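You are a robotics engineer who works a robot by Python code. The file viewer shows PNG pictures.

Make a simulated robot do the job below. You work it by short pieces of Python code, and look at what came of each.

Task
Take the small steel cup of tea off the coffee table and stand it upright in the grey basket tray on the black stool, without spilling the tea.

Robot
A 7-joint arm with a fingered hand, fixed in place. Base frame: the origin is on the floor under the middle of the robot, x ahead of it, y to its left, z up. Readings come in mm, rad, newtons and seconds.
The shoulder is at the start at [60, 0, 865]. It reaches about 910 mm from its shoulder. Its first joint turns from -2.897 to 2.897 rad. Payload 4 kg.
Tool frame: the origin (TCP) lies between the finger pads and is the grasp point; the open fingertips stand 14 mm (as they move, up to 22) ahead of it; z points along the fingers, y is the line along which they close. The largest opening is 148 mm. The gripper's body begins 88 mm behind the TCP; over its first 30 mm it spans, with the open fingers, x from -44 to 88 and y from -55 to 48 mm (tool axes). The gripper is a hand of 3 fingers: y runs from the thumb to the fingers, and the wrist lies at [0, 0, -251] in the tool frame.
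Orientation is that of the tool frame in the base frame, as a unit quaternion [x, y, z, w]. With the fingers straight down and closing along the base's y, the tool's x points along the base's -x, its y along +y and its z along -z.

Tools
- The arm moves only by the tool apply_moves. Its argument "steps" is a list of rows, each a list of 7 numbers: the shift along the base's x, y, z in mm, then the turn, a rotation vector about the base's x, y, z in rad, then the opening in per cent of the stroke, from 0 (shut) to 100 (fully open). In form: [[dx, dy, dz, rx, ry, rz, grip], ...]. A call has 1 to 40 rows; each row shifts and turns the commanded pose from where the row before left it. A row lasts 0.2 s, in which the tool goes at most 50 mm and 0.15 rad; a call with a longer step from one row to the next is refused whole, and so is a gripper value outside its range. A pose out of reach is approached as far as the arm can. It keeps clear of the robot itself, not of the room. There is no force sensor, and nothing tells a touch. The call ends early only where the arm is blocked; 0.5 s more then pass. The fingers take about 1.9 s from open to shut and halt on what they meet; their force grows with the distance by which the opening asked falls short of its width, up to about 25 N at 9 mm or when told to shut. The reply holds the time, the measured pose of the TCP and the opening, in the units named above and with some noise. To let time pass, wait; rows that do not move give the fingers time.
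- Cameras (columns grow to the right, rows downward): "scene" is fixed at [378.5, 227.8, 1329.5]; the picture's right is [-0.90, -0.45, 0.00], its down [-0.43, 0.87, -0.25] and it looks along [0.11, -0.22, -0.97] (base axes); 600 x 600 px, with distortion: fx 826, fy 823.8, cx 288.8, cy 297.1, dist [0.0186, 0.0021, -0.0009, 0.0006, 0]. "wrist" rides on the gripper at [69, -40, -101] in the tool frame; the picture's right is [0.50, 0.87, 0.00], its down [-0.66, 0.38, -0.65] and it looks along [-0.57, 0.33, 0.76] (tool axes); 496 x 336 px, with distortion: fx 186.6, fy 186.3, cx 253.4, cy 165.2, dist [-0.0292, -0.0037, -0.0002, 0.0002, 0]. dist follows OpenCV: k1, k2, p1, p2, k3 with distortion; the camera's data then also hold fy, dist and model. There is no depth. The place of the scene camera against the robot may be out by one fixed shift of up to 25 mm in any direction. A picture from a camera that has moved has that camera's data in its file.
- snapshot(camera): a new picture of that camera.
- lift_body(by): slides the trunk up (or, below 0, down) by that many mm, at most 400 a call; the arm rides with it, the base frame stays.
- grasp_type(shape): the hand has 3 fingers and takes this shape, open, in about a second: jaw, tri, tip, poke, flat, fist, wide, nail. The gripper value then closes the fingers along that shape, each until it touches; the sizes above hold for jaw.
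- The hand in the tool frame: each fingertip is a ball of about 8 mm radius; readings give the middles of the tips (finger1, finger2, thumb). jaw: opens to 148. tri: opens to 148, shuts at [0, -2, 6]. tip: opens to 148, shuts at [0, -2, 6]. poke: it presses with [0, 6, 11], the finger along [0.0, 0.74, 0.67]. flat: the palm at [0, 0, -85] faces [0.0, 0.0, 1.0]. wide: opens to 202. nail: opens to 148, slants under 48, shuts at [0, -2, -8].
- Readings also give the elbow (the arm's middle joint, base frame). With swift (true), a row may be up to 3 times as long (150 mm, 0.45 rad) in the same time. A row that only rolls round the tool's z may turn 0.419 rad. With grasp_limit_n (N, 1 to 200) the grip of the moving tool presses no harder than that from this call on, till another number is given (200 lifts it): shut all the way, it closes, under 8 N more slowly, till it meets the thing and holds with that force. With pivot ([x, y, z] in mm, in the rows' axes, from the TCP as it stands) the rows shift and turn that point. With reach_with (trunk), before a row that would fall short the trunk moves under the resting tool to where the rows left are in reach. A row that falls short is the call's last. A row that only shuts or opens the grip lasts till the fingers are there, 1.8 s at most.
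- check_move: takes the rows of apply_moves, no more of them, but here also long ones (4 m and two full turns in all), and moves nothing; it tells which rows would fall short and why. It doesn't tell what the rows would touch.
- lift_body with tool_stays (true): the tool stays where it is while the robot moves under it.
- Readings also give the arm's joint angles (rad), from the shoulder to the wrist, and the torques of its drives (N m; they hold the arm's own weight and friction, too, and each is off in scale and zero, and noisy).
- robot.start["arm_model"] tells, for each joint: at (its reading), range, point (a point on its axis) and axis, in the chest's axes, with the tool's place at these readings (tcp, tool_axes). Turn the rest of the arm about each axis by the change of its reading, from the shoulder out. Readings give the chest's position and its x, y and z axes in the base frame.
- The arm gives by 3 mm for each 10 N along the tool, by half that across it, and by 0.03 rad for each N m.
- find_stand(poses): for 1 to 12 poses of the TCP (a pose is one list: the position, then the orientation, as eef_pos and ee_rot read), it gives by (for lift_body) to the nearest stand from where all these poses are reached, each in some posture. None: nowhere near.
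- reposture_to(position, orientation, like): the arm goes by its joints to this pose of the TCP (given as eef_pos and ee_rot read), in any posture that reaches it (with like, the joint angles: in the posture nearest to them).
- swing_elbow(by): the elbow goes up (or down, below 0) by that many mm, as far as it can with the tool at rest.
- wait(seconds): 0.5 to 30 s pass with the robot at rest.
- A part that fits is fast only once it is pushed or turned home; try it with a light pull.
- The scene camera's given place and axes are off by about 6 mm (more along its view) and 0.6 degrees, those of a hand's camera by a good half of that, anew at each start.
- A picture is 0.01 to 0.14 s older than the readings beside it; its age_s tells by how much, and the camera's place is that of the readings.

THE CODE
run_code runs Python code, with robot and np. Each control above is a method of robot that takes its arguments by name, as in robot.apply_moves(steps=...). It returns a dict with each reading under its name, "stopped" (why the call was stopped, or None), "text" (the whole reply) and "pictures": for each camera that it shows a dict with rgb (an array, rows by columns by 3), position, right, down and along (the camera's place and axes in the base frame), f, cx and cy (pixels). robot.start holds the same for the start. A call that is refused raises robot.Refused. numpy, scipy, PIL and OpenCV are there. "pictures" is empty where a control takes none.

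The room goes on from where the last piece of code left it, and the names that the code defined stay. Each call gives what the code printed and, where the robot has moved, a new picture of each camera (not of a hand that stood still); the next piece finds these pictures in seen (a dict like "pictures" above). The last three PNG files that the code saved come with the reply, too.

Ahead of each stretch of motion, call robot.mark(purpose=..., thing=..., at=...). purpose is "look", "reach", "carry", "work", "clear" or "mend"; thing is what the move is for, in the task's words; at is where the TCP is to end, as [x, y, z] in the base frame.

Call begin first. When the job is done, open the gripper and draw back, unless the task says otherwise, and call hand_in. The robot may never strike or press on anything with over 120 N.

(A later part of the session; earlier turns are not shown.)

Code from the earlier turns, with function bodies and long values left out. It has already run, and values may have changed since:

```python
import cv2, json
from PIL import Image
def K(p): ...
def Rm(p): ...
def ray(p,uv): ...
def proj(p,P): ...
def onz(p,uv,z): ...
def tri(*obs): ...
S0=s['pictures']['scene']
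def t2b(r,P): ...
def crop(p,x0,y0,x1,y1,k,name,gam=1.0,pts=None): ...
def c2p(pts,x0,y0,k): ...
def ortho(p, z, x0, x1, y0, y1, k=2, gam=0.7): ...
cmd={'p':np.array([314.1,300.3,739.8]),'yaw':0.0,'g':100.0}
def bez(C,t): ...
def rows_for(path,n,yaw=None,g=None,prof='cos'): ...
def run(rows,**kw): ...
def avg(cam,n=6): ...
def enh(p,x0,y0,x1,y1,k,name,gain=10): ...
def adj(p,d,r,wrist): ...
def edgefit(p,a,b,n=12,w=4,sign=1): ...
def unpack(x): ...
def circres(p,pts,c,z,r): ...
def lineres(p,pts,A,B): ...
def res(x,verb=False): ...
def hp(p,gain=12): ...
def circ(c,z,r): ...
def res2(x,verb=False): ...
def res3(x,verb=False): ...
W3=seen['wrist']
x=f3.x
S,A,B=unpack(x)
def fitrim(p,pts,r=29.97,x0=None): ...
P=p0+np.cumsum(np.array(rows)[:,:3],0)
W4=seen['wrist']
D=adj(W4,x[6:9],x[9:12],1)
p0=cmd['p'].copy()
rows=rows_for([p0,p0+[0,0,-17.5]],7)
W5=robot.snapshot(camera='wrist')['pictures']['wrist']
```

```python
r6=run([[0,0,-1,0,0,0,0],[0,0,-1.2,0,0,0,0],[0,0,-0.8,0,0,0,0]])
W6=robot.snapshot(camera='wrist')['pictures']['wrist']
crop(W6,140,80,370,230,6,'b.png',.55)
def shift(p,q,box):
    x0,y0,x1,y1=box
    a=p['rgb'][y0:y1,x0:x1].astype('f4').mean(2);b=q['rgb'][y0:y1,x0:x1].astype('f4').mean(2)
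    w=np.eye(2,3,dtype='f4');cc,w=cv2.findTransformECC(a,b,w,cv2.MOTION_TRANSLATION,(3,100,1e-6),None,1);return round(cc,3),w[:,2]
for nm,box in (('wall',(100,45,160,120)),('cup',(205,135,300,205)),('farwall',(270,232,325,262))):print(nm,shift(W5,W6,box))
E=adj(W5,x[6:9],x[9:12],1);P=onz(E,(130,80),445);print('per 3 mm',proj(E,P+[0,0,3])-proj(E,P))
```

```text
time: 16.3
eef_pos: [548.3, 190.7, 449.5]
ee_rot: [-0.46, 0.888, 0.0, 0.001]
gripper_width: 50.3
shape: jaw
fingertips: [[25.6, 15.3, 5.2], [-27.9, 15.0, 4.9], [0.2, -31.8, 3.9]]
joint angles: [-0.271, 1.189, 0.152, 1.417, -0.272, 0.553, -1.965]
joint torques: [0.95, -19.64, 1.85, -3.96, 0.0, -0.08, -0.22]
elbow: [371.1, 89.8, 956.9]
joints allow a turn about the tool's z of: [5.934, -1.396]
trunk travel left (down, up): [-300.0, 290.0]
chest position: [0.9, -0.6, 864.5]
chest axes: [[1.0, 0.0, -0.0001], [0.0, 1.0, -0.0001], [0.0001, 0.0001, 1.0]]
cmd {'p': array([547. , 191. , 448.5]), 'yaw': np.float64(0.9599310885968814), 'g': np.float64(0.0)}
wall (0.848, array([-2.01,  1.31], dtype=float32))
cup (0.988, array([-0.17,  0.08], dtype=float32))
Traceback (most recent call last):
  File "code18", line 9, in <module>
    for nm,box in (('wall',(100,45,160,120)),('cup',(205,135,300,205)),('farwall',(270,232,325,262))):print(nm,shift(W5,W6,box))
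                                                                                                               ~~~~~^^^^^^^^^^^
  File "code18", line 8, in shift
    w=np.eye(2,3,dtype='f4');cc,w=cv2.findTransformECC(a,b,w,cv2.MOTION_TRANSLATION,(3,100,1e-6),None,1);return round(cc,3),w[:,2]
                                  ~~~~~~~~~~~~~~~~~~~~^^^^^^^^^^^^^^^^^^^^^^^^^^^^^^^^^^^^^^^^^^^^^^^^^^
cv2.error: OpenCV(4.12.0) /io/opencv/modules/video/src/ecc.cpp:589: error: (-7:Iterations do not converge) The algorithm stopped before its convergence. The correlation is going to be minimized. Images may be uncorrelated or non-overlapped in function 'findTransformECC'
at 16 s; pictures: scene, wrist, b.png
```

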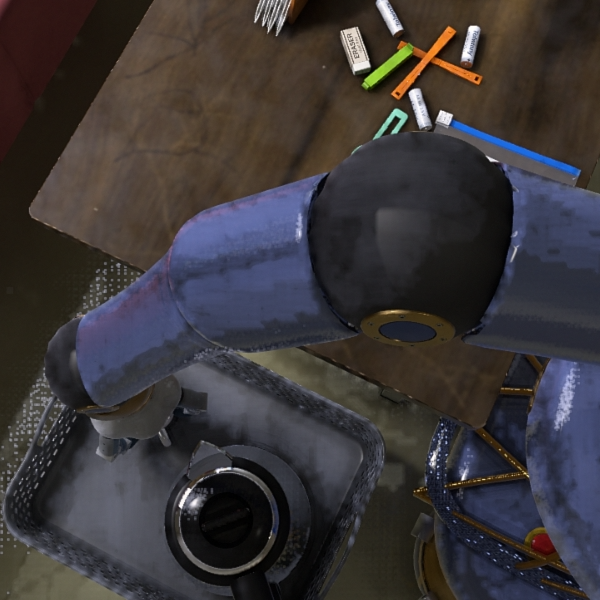

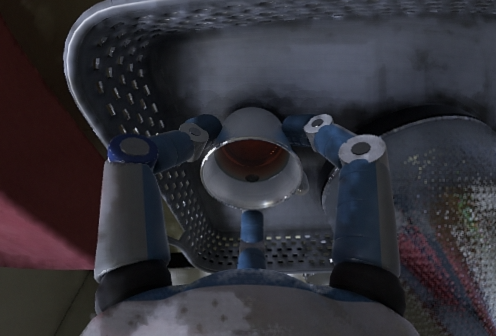

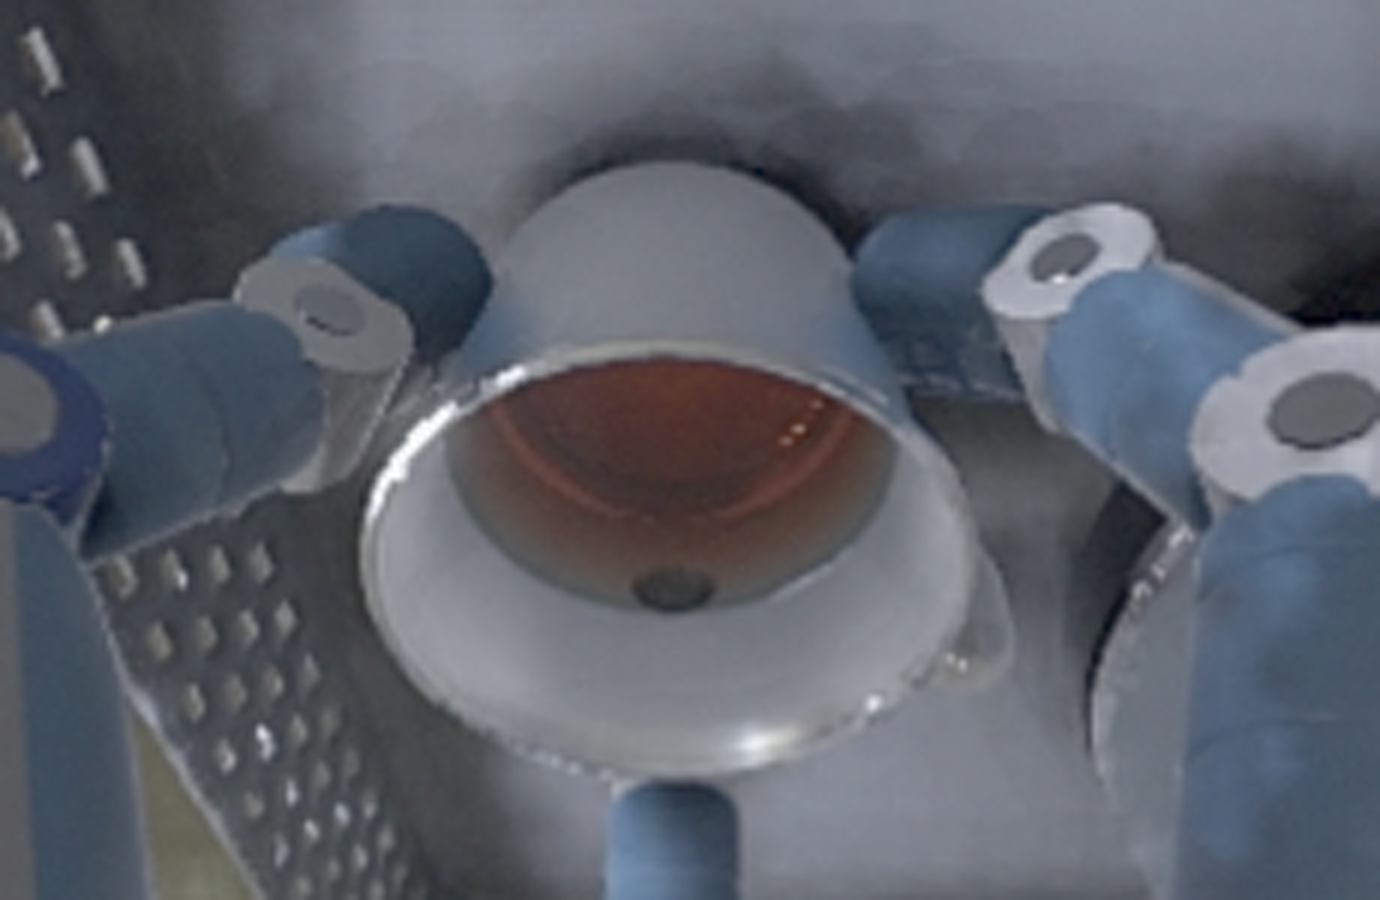

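```python
def blobs(p,box):
    x0,y0,x1,y1=box;g=p['rgb'].astype('f4').mean(2)
    h=cv2.GaussianBlur(g,(0,0),1.0)-cv2.GaussianBlur(g,(0,0),4);return h
E=adj(W5,x[6:9],x[9:12],1)
# wall plane near x=620: warp by a pure vertical camera shift dz and score
def warp_score(pa,pb,box,plane,dzs,dxy=(0,0)):
    Ea=adj(pa,x[6:9],x[9:12],1);x0,y0,x1,y1=box
    uv=np.stack(np.meshgrid(np.arange(x0,x1),np.arange(y0,y1)),-1).reshape(-1,2).astype(float)
    n=cv2.undistortPoints(uv[:,None],K(Ea),np.array(Ea['dist']))[:,0];d=np.c_[n,np.ones(len(n))]@Rm(Ea)
    nn,c=plane;t=(c-Ea['position']@nn)/(d@nn);P=Ea['position']+d*t[:,None]
    ha,hb=blobs(pa,box),blobs(pb,box);va=ha[y0:y1,x0:x1].ravel();out=[]
    for dz in dzs:
        q=proj(Ea,P+[dxy[0],dxy[1],dz]).astype('f4');vb=cv2.remap(hb,q[:,0].reshape(y1-y0,-1),q[:,1].reshape(y1-y0,-1),cv2.INTER_CUBIC).ravel()
        out.append(np.corrcoef(va,vb)[0,1])
    out=np.array(out);return round(float(dzs[out.argmax()]),2),round(float(out.max()),2)
pl=(np.array([1,0,-0.2]),617-0.2*440)
print('5->6',warp_score(W5,W6,(108,55,160,120),pl,np.arange(0,5,.1)))
print('4->5',warp_score(W4,W5,(120,55,165,115),pl,np.arange(12,22,.1)))
pl2=(np.array([0,1,-0.2]),352-0.2*440)
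print('5->6',warp_score(W5,W6,(270,232,325,262),pl2,np.arange(0,5,.1)))
print('4->5',warp_score(W4,W5,(270,222,325,252),pl2,np.arange(12,22,.1)))
F=adj(W6,x[6:9],x[9:12],1)
Image.fromarray(np.hstack([ortho(hp(p,14),417,380,630,110,220,4,1) for p in (S,D,E,F)])).save('a.png')
ims=[cv2.resize(((p['rgb'][70:140,200:320]/255.)**.6*255*k).clip(0,255).astype(np.uint8),None,fx=6,fy=6,interpolation=cv2.INTER_CUBIC) for p,k in ((W3,1.4),(W4,1.4),(W5,1.4),(W6,1.4))]
Image.fromarray(np.vstack([np.hstack(ims[:2]),np.hstack(ims[2:])])).save('b.png')
```

```text
5->6 (2.3, 0.93)
4->5 (16.4, 0.62)
5->6 (2.3, 0.31)
4->5 (15.7, 0.28)
at 16 s; pictures: a.png, b.png
```

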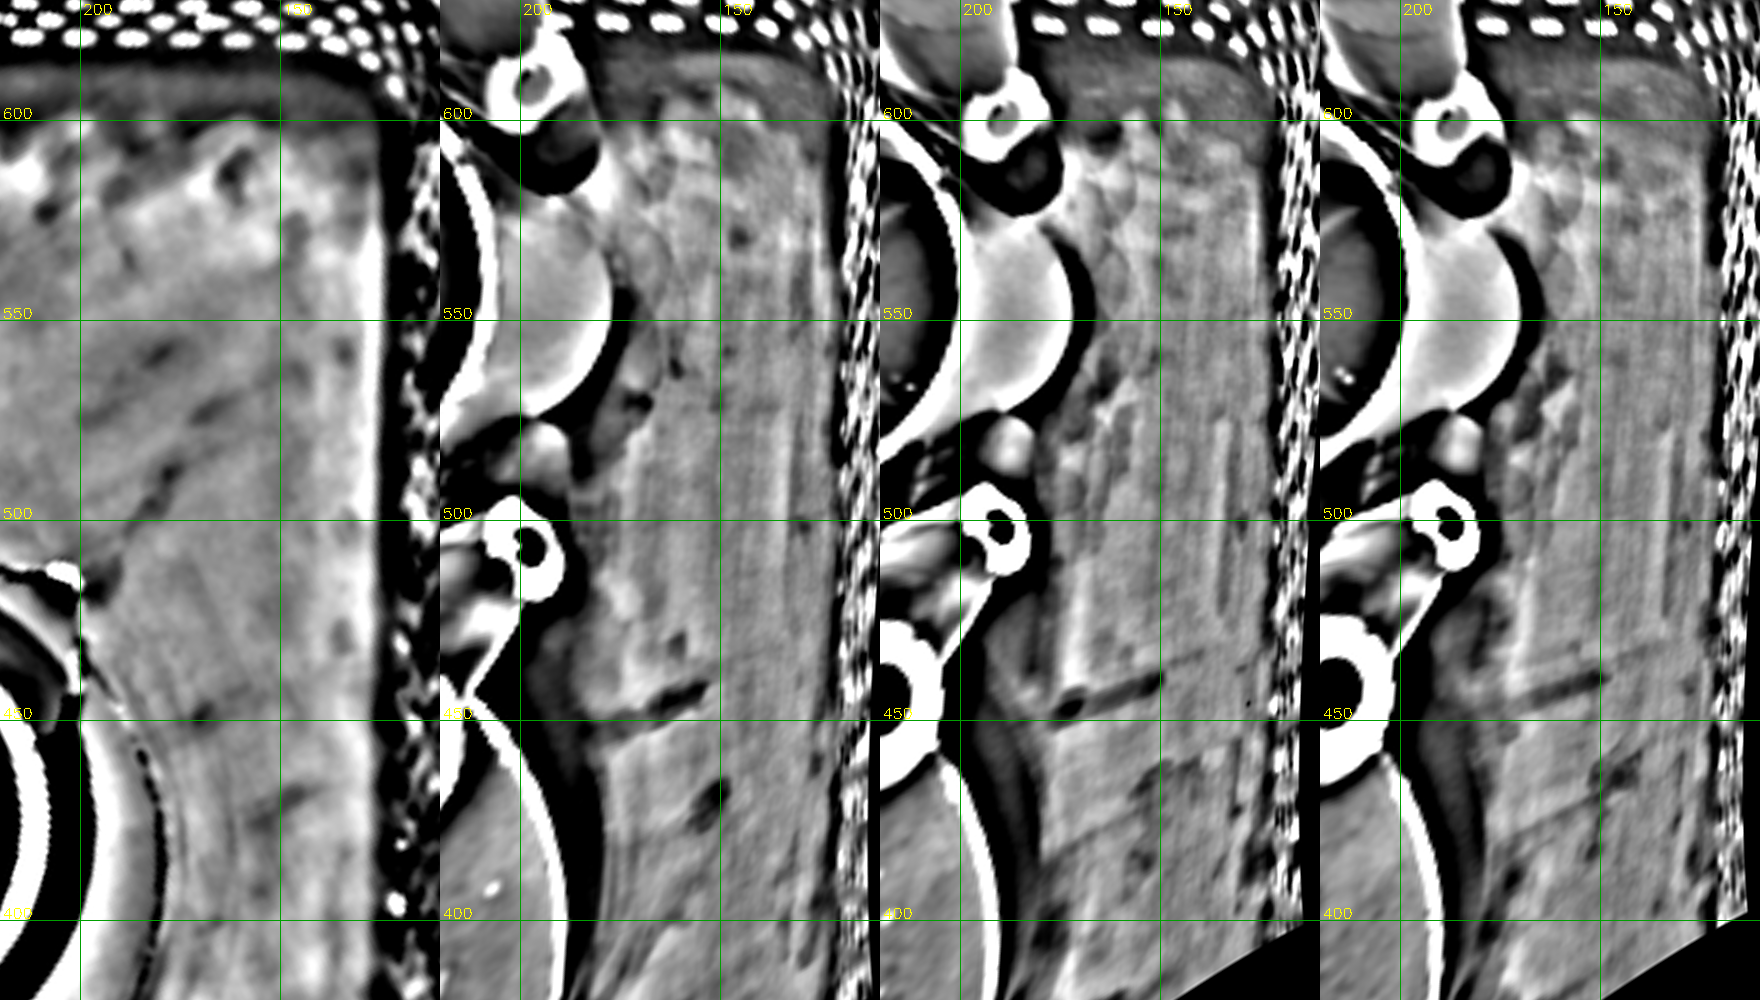

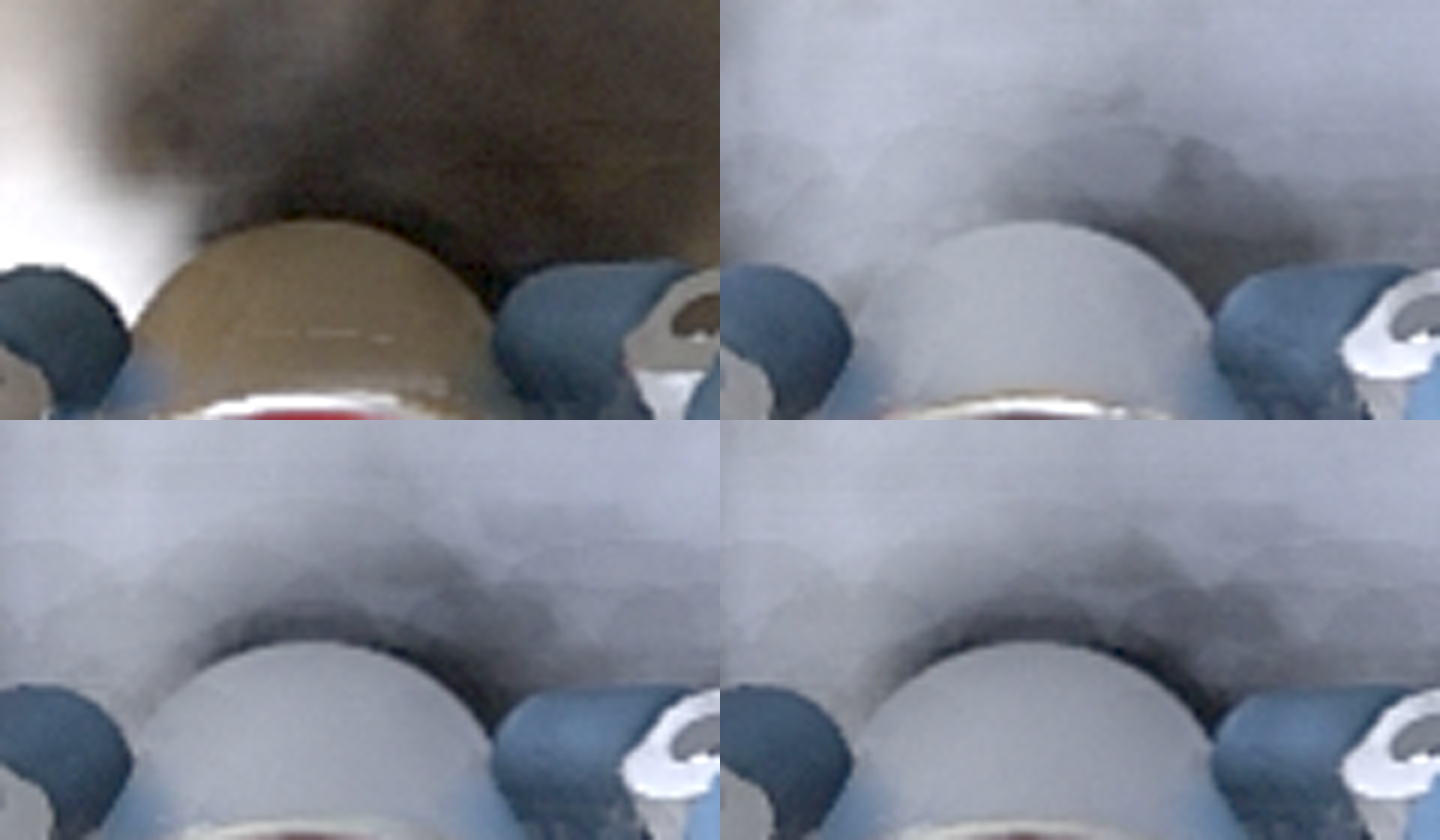

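```python
r7=run([[0,0,-1.1,0,0,0,0],[0,0,-1.1,0,0,0,0]])
W7=robot.snapshot(camera='wrist')['pictures']['wrist']
print('6->7',warp_score(W6,W7,(106,55,160,120),pl,np.arange(-1,5,.1)))
print('cup',shift(W6,W7,(205,135,300,205)))
crop(W7,140,80,370,230,6,'b.png',.55)
```

```text
time: 16.9
eef_pos: [549.5, 191.7, 448.5]
ee_rot: [-0.46, 0.888, 0.0, 0.001]
gripper_width: 50.3
shape: jaw
fingertips: [[25.6, 15.3, 5.2], [-27.9, 15.0, 4.9], [0.2, -31.8, 3.9]]
joint angles: [-0.272, 1.192, 0.154, 1.414, -0.274, 0.553, -1.963]
joint torques: [0.84, -17.55, 1.43, -3.68, -0.07, -0.06, -0.13]
elbow: [371.9, 92.6, 955.2]
joints allow a turn about the tool's z of: [5.934, -1.396]
trunk travel left (down, up): [-300.0, 290.0]
chest position: [0.6, -0.7, 864.5]
chest axes: [[1.0, 0.0, 0.0003], [0.0, 1.0, 0.0], [-0.0003, 0.0, 1.0]]
cmd {'p': array([547. , 191. , 446.3]), 'yaw': np.float64(0.9599310885968814), 'g': np.float64(0.0)}
6->7 (0.4, 0.9)
cup (0.977, array([-0.01,  0.34], dtype=float32))
at 17 s; pictures: scene, wrist, b.png
```

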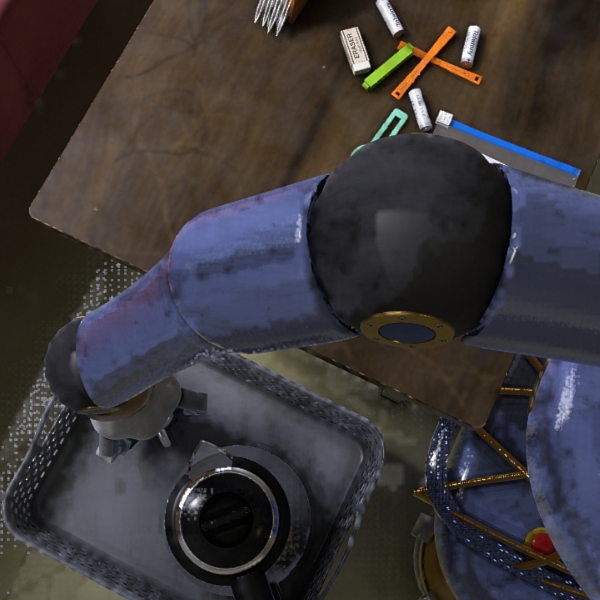

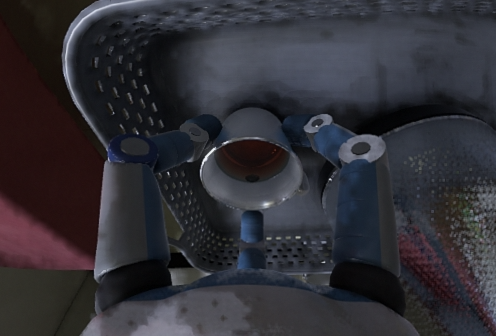

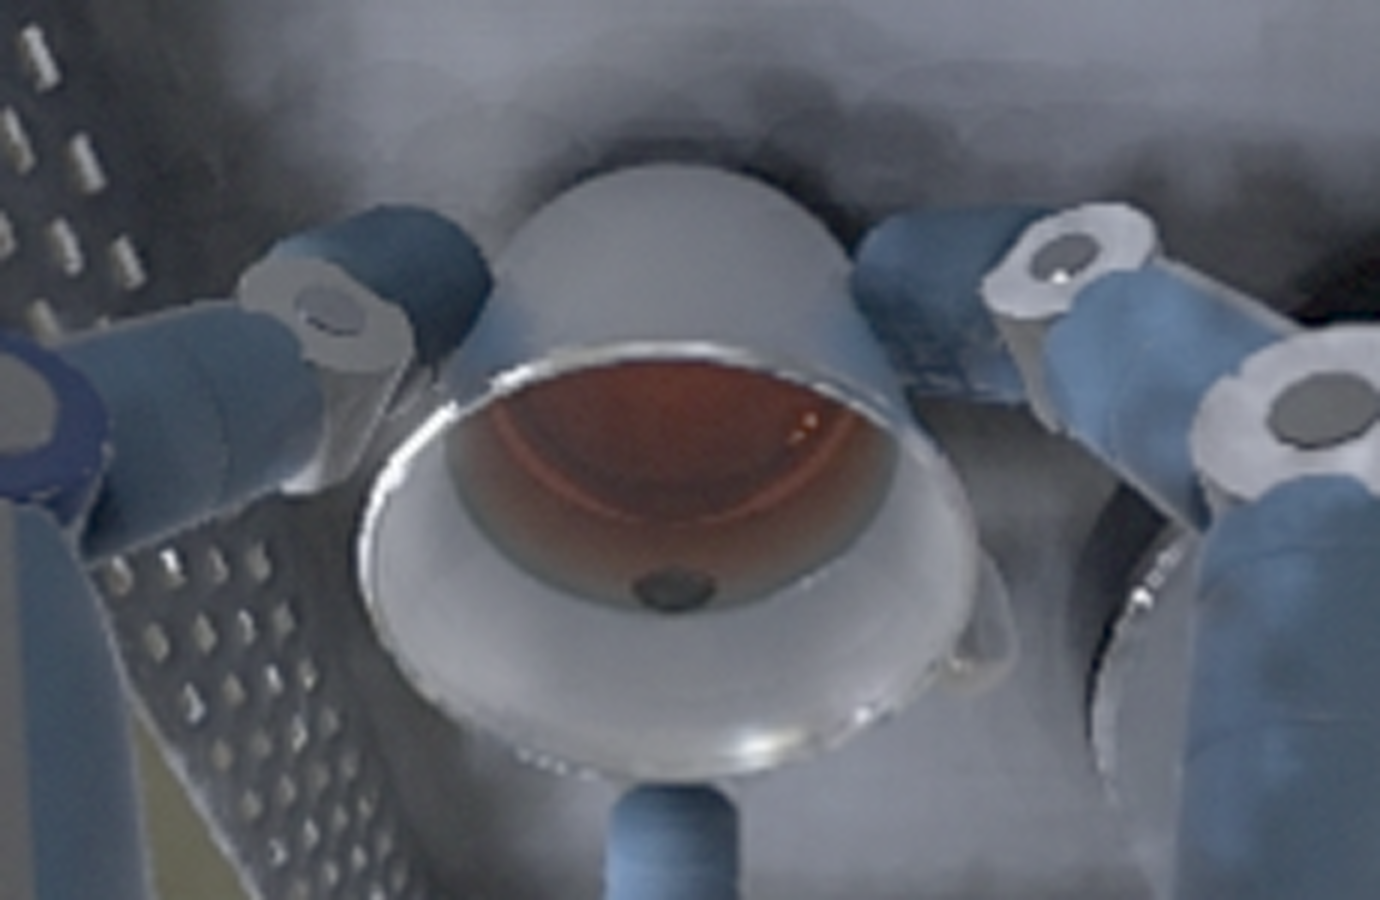

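```python
robot.mark(purpose='clear',thing='small steel cup of tea',at=[580,105,630])
rel=[[0,0,0.6,0,0,0,37],[0,0,0.6,0,0,0,46],[0,0,0,0,0,0,60]]
p0=cmd['p']+[0,0,1.2];pe=np.array([580,105,630.])
path=np.array([bez([p0,p0+[0,0,90],p0+[0,0,150],pe],t) for t in np.linspace(0,1,200)])
cmd['g']=60.
up=rows_for(path,12)
P=p0+np.cumsum(np.array(up)[:,:3],0)
for r_,q in zip(up,P):
    r_[6]=float(np.clip(60+(q[2]-510)*0.4,60,100))
print(np.c_[P,np.array(up)[:,6]])
r8=run(rel+up)
```

```text
[[547.   191.   451.32  60.  ]
 [547.01 190.98 462.53  60.  ]
 [547.07 190.82 480.35  60.  ]
 [547.37 190.03 503.57  60.  ]
 [548.38 187.41 530.46  68.19]
 [550.9  180.85 558.59  79.44]
 [555.69 168.35 584.25  89.7 ]
 [562.34 151.02 603.82  97.53]
 [569.25 133.02 616.73 100.  ]
 [574.98 118.07 624.55 100.  ]
 [578.71 108.36 628.7  100.  ]
 [580.   105.   630.   100.  ]]
time: 21.5
eef_pos: [583.2, 103.6, 632.9]
ee_rot: [-0.46, 0.888, 0.0, 0.002]
gripper_width: 147.5
shape: jaw
fingertips: [[71.3, 41.3, 6.3], [-70.2, 40.6, 6.5], [0.4, -83.4, 6.4]]
joint angles: [-0.04, 0.812, 0.23, 1.508, -0.223, 0.843, -2.176]
joint torques: [0.27, -17.88, 1.72, -6.25, -0.1, 0.0, -0.14]
elbow: [326.4, 18.8, 1067.3]
joints allow a turn about the tool's z of: [5.934, -1.222]
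trunk travel left (down, up): [-300.0, 290.0]
chest position: [0.9, -0.6, 864.3]
chest axes: [[1.0, 0.0, -0.0001], [0.0, 1.0, -0.0001], [0.0001, 0.0001, 1.0]]
cmd {'p': array([580., 105., 630.]), 'yaw': np.float64(0.9599310885968814), 'g': np.float64(100.0)}
at 22 s; pictures: scene, wrist
```

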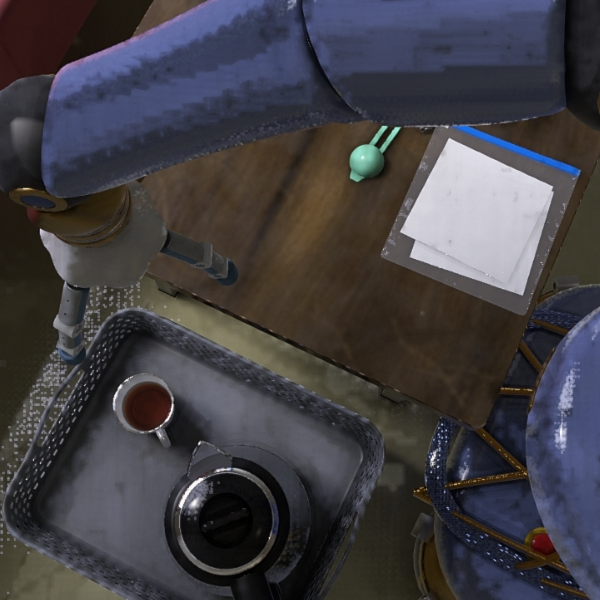

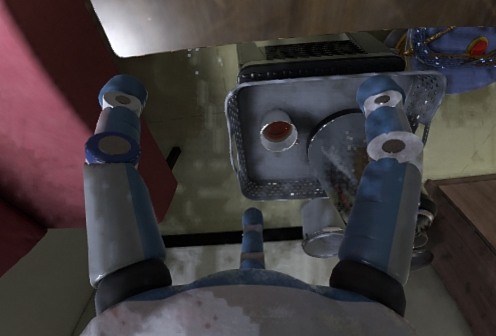

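```python
S8=robot.snapshot(camera='scene')['pictures']['scene'];W8=robot.snapshot(camera='wrist')['pictures']['wrist']
G=adj(W8,x[6:9],x[9:12],1)
c=onz(S,(143.5,403.5),473);print(c, tri((S,(143.5,403.5)),(G,(278.5,136.5))))
crop(S8,85,345,205,465,8,'a.png',.8,proj(S,circ(c[:2],473,31.5))[::3])
crop(W8,215,20,455,215,5,'b.png',.6)
d=np.abs(S8['rgb'].astype(int)-S0['rgb'].astype(int)).clip(0,60)*4
Image.fromarray(np.hstack([S0['rgb'],S8['rgb'],d.astype(np.uint8)])).save('c.png')
```

```text
[549.39 194.6  473.  ] (array([550.37, 194.48, 468.7 ]), [np.float64(0.09056774779067965), np.float64(0.09056774779078704)])
at 22 s; pictures: a.png, b.png, c.png
```

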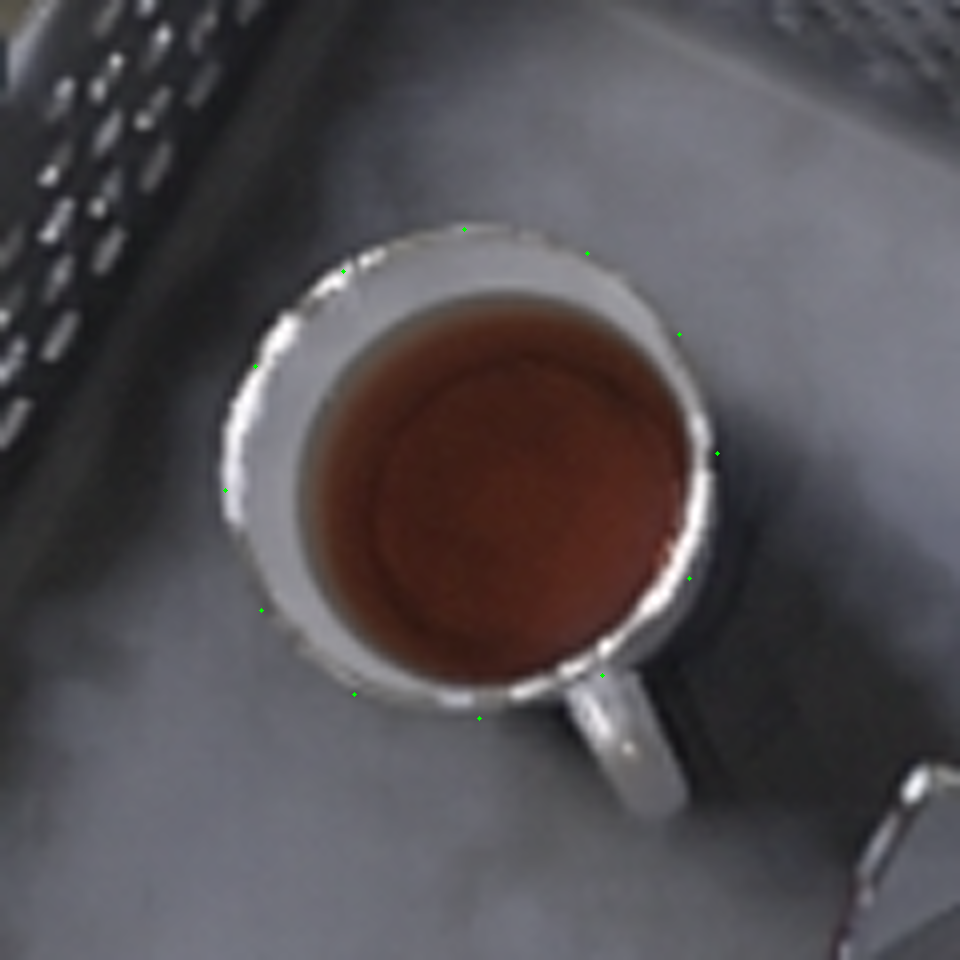

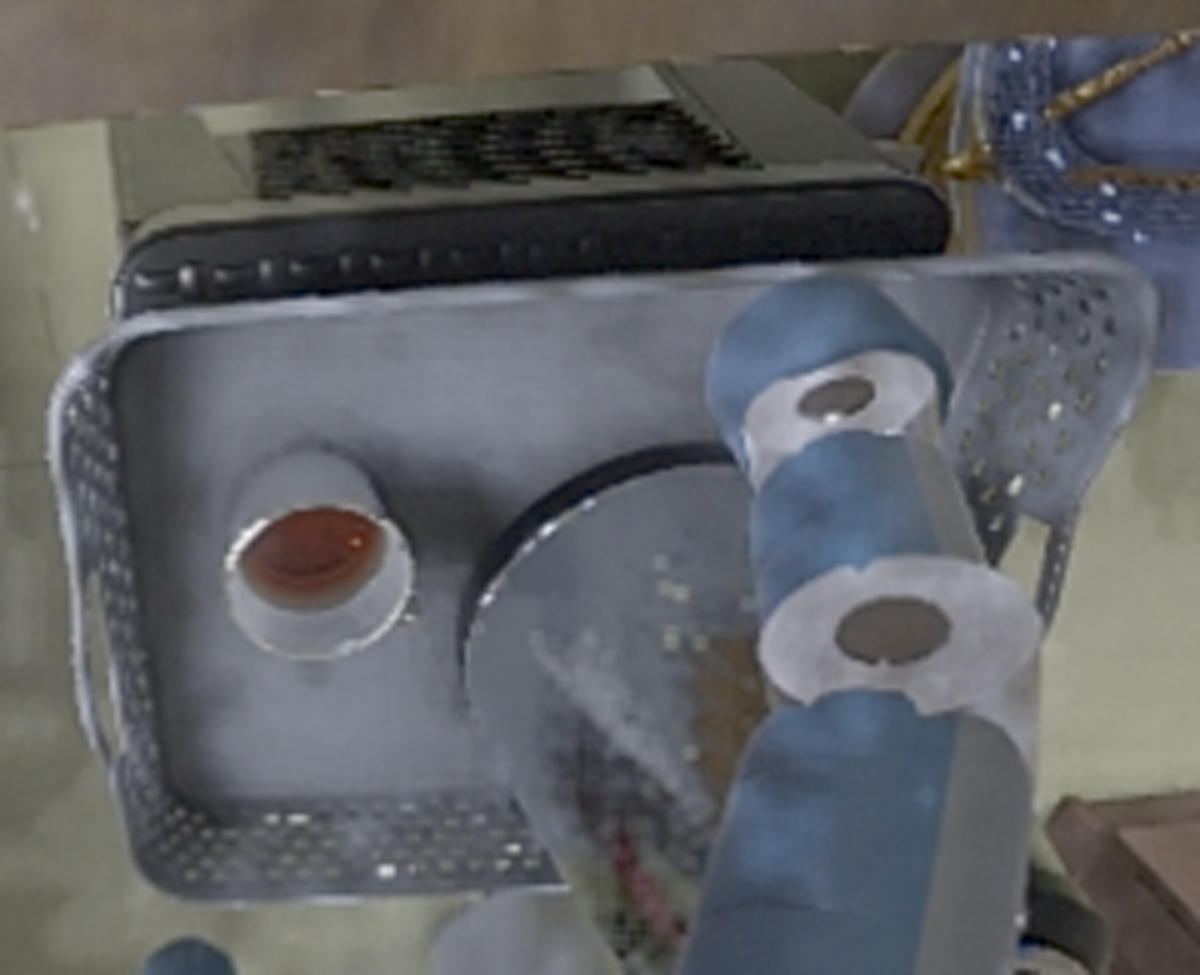

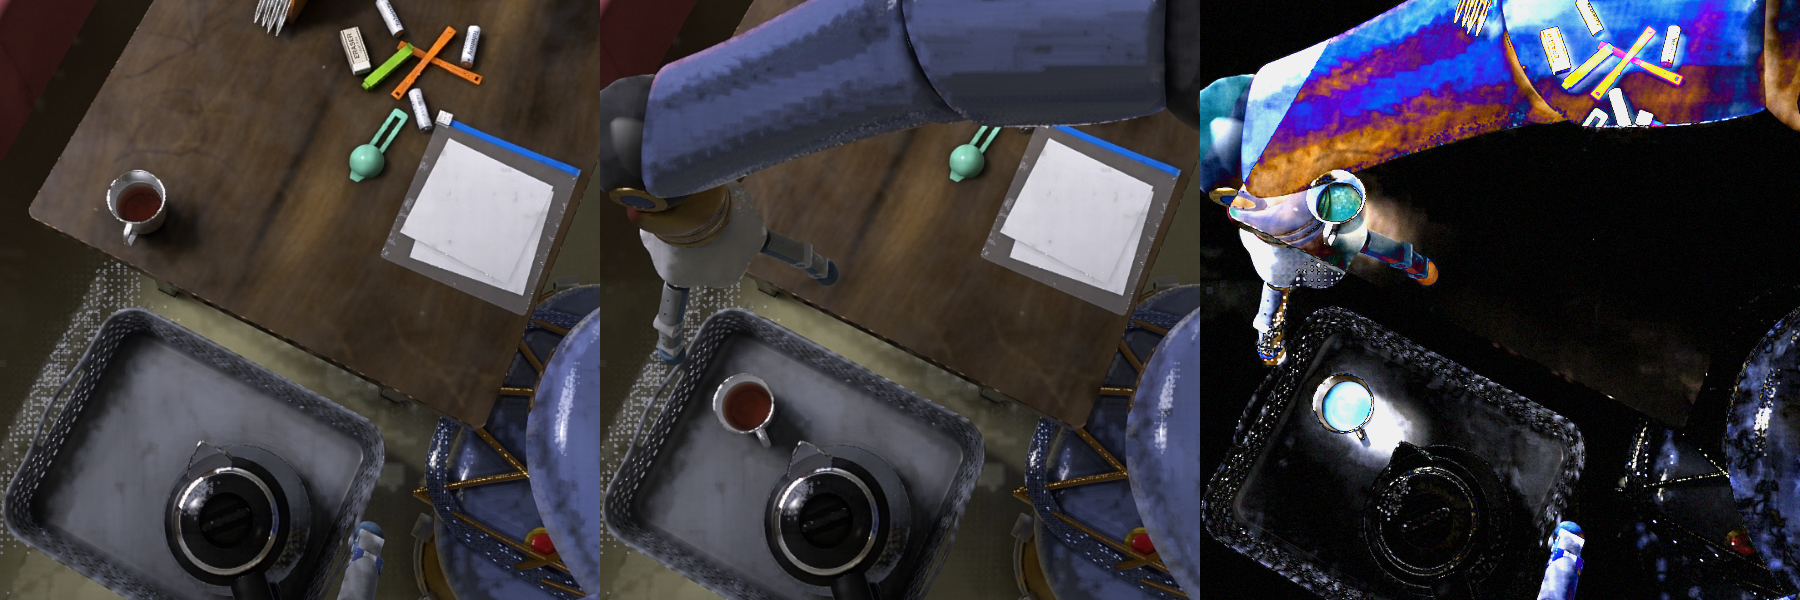

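Request:
hand_in()

```text
Handed in.
```

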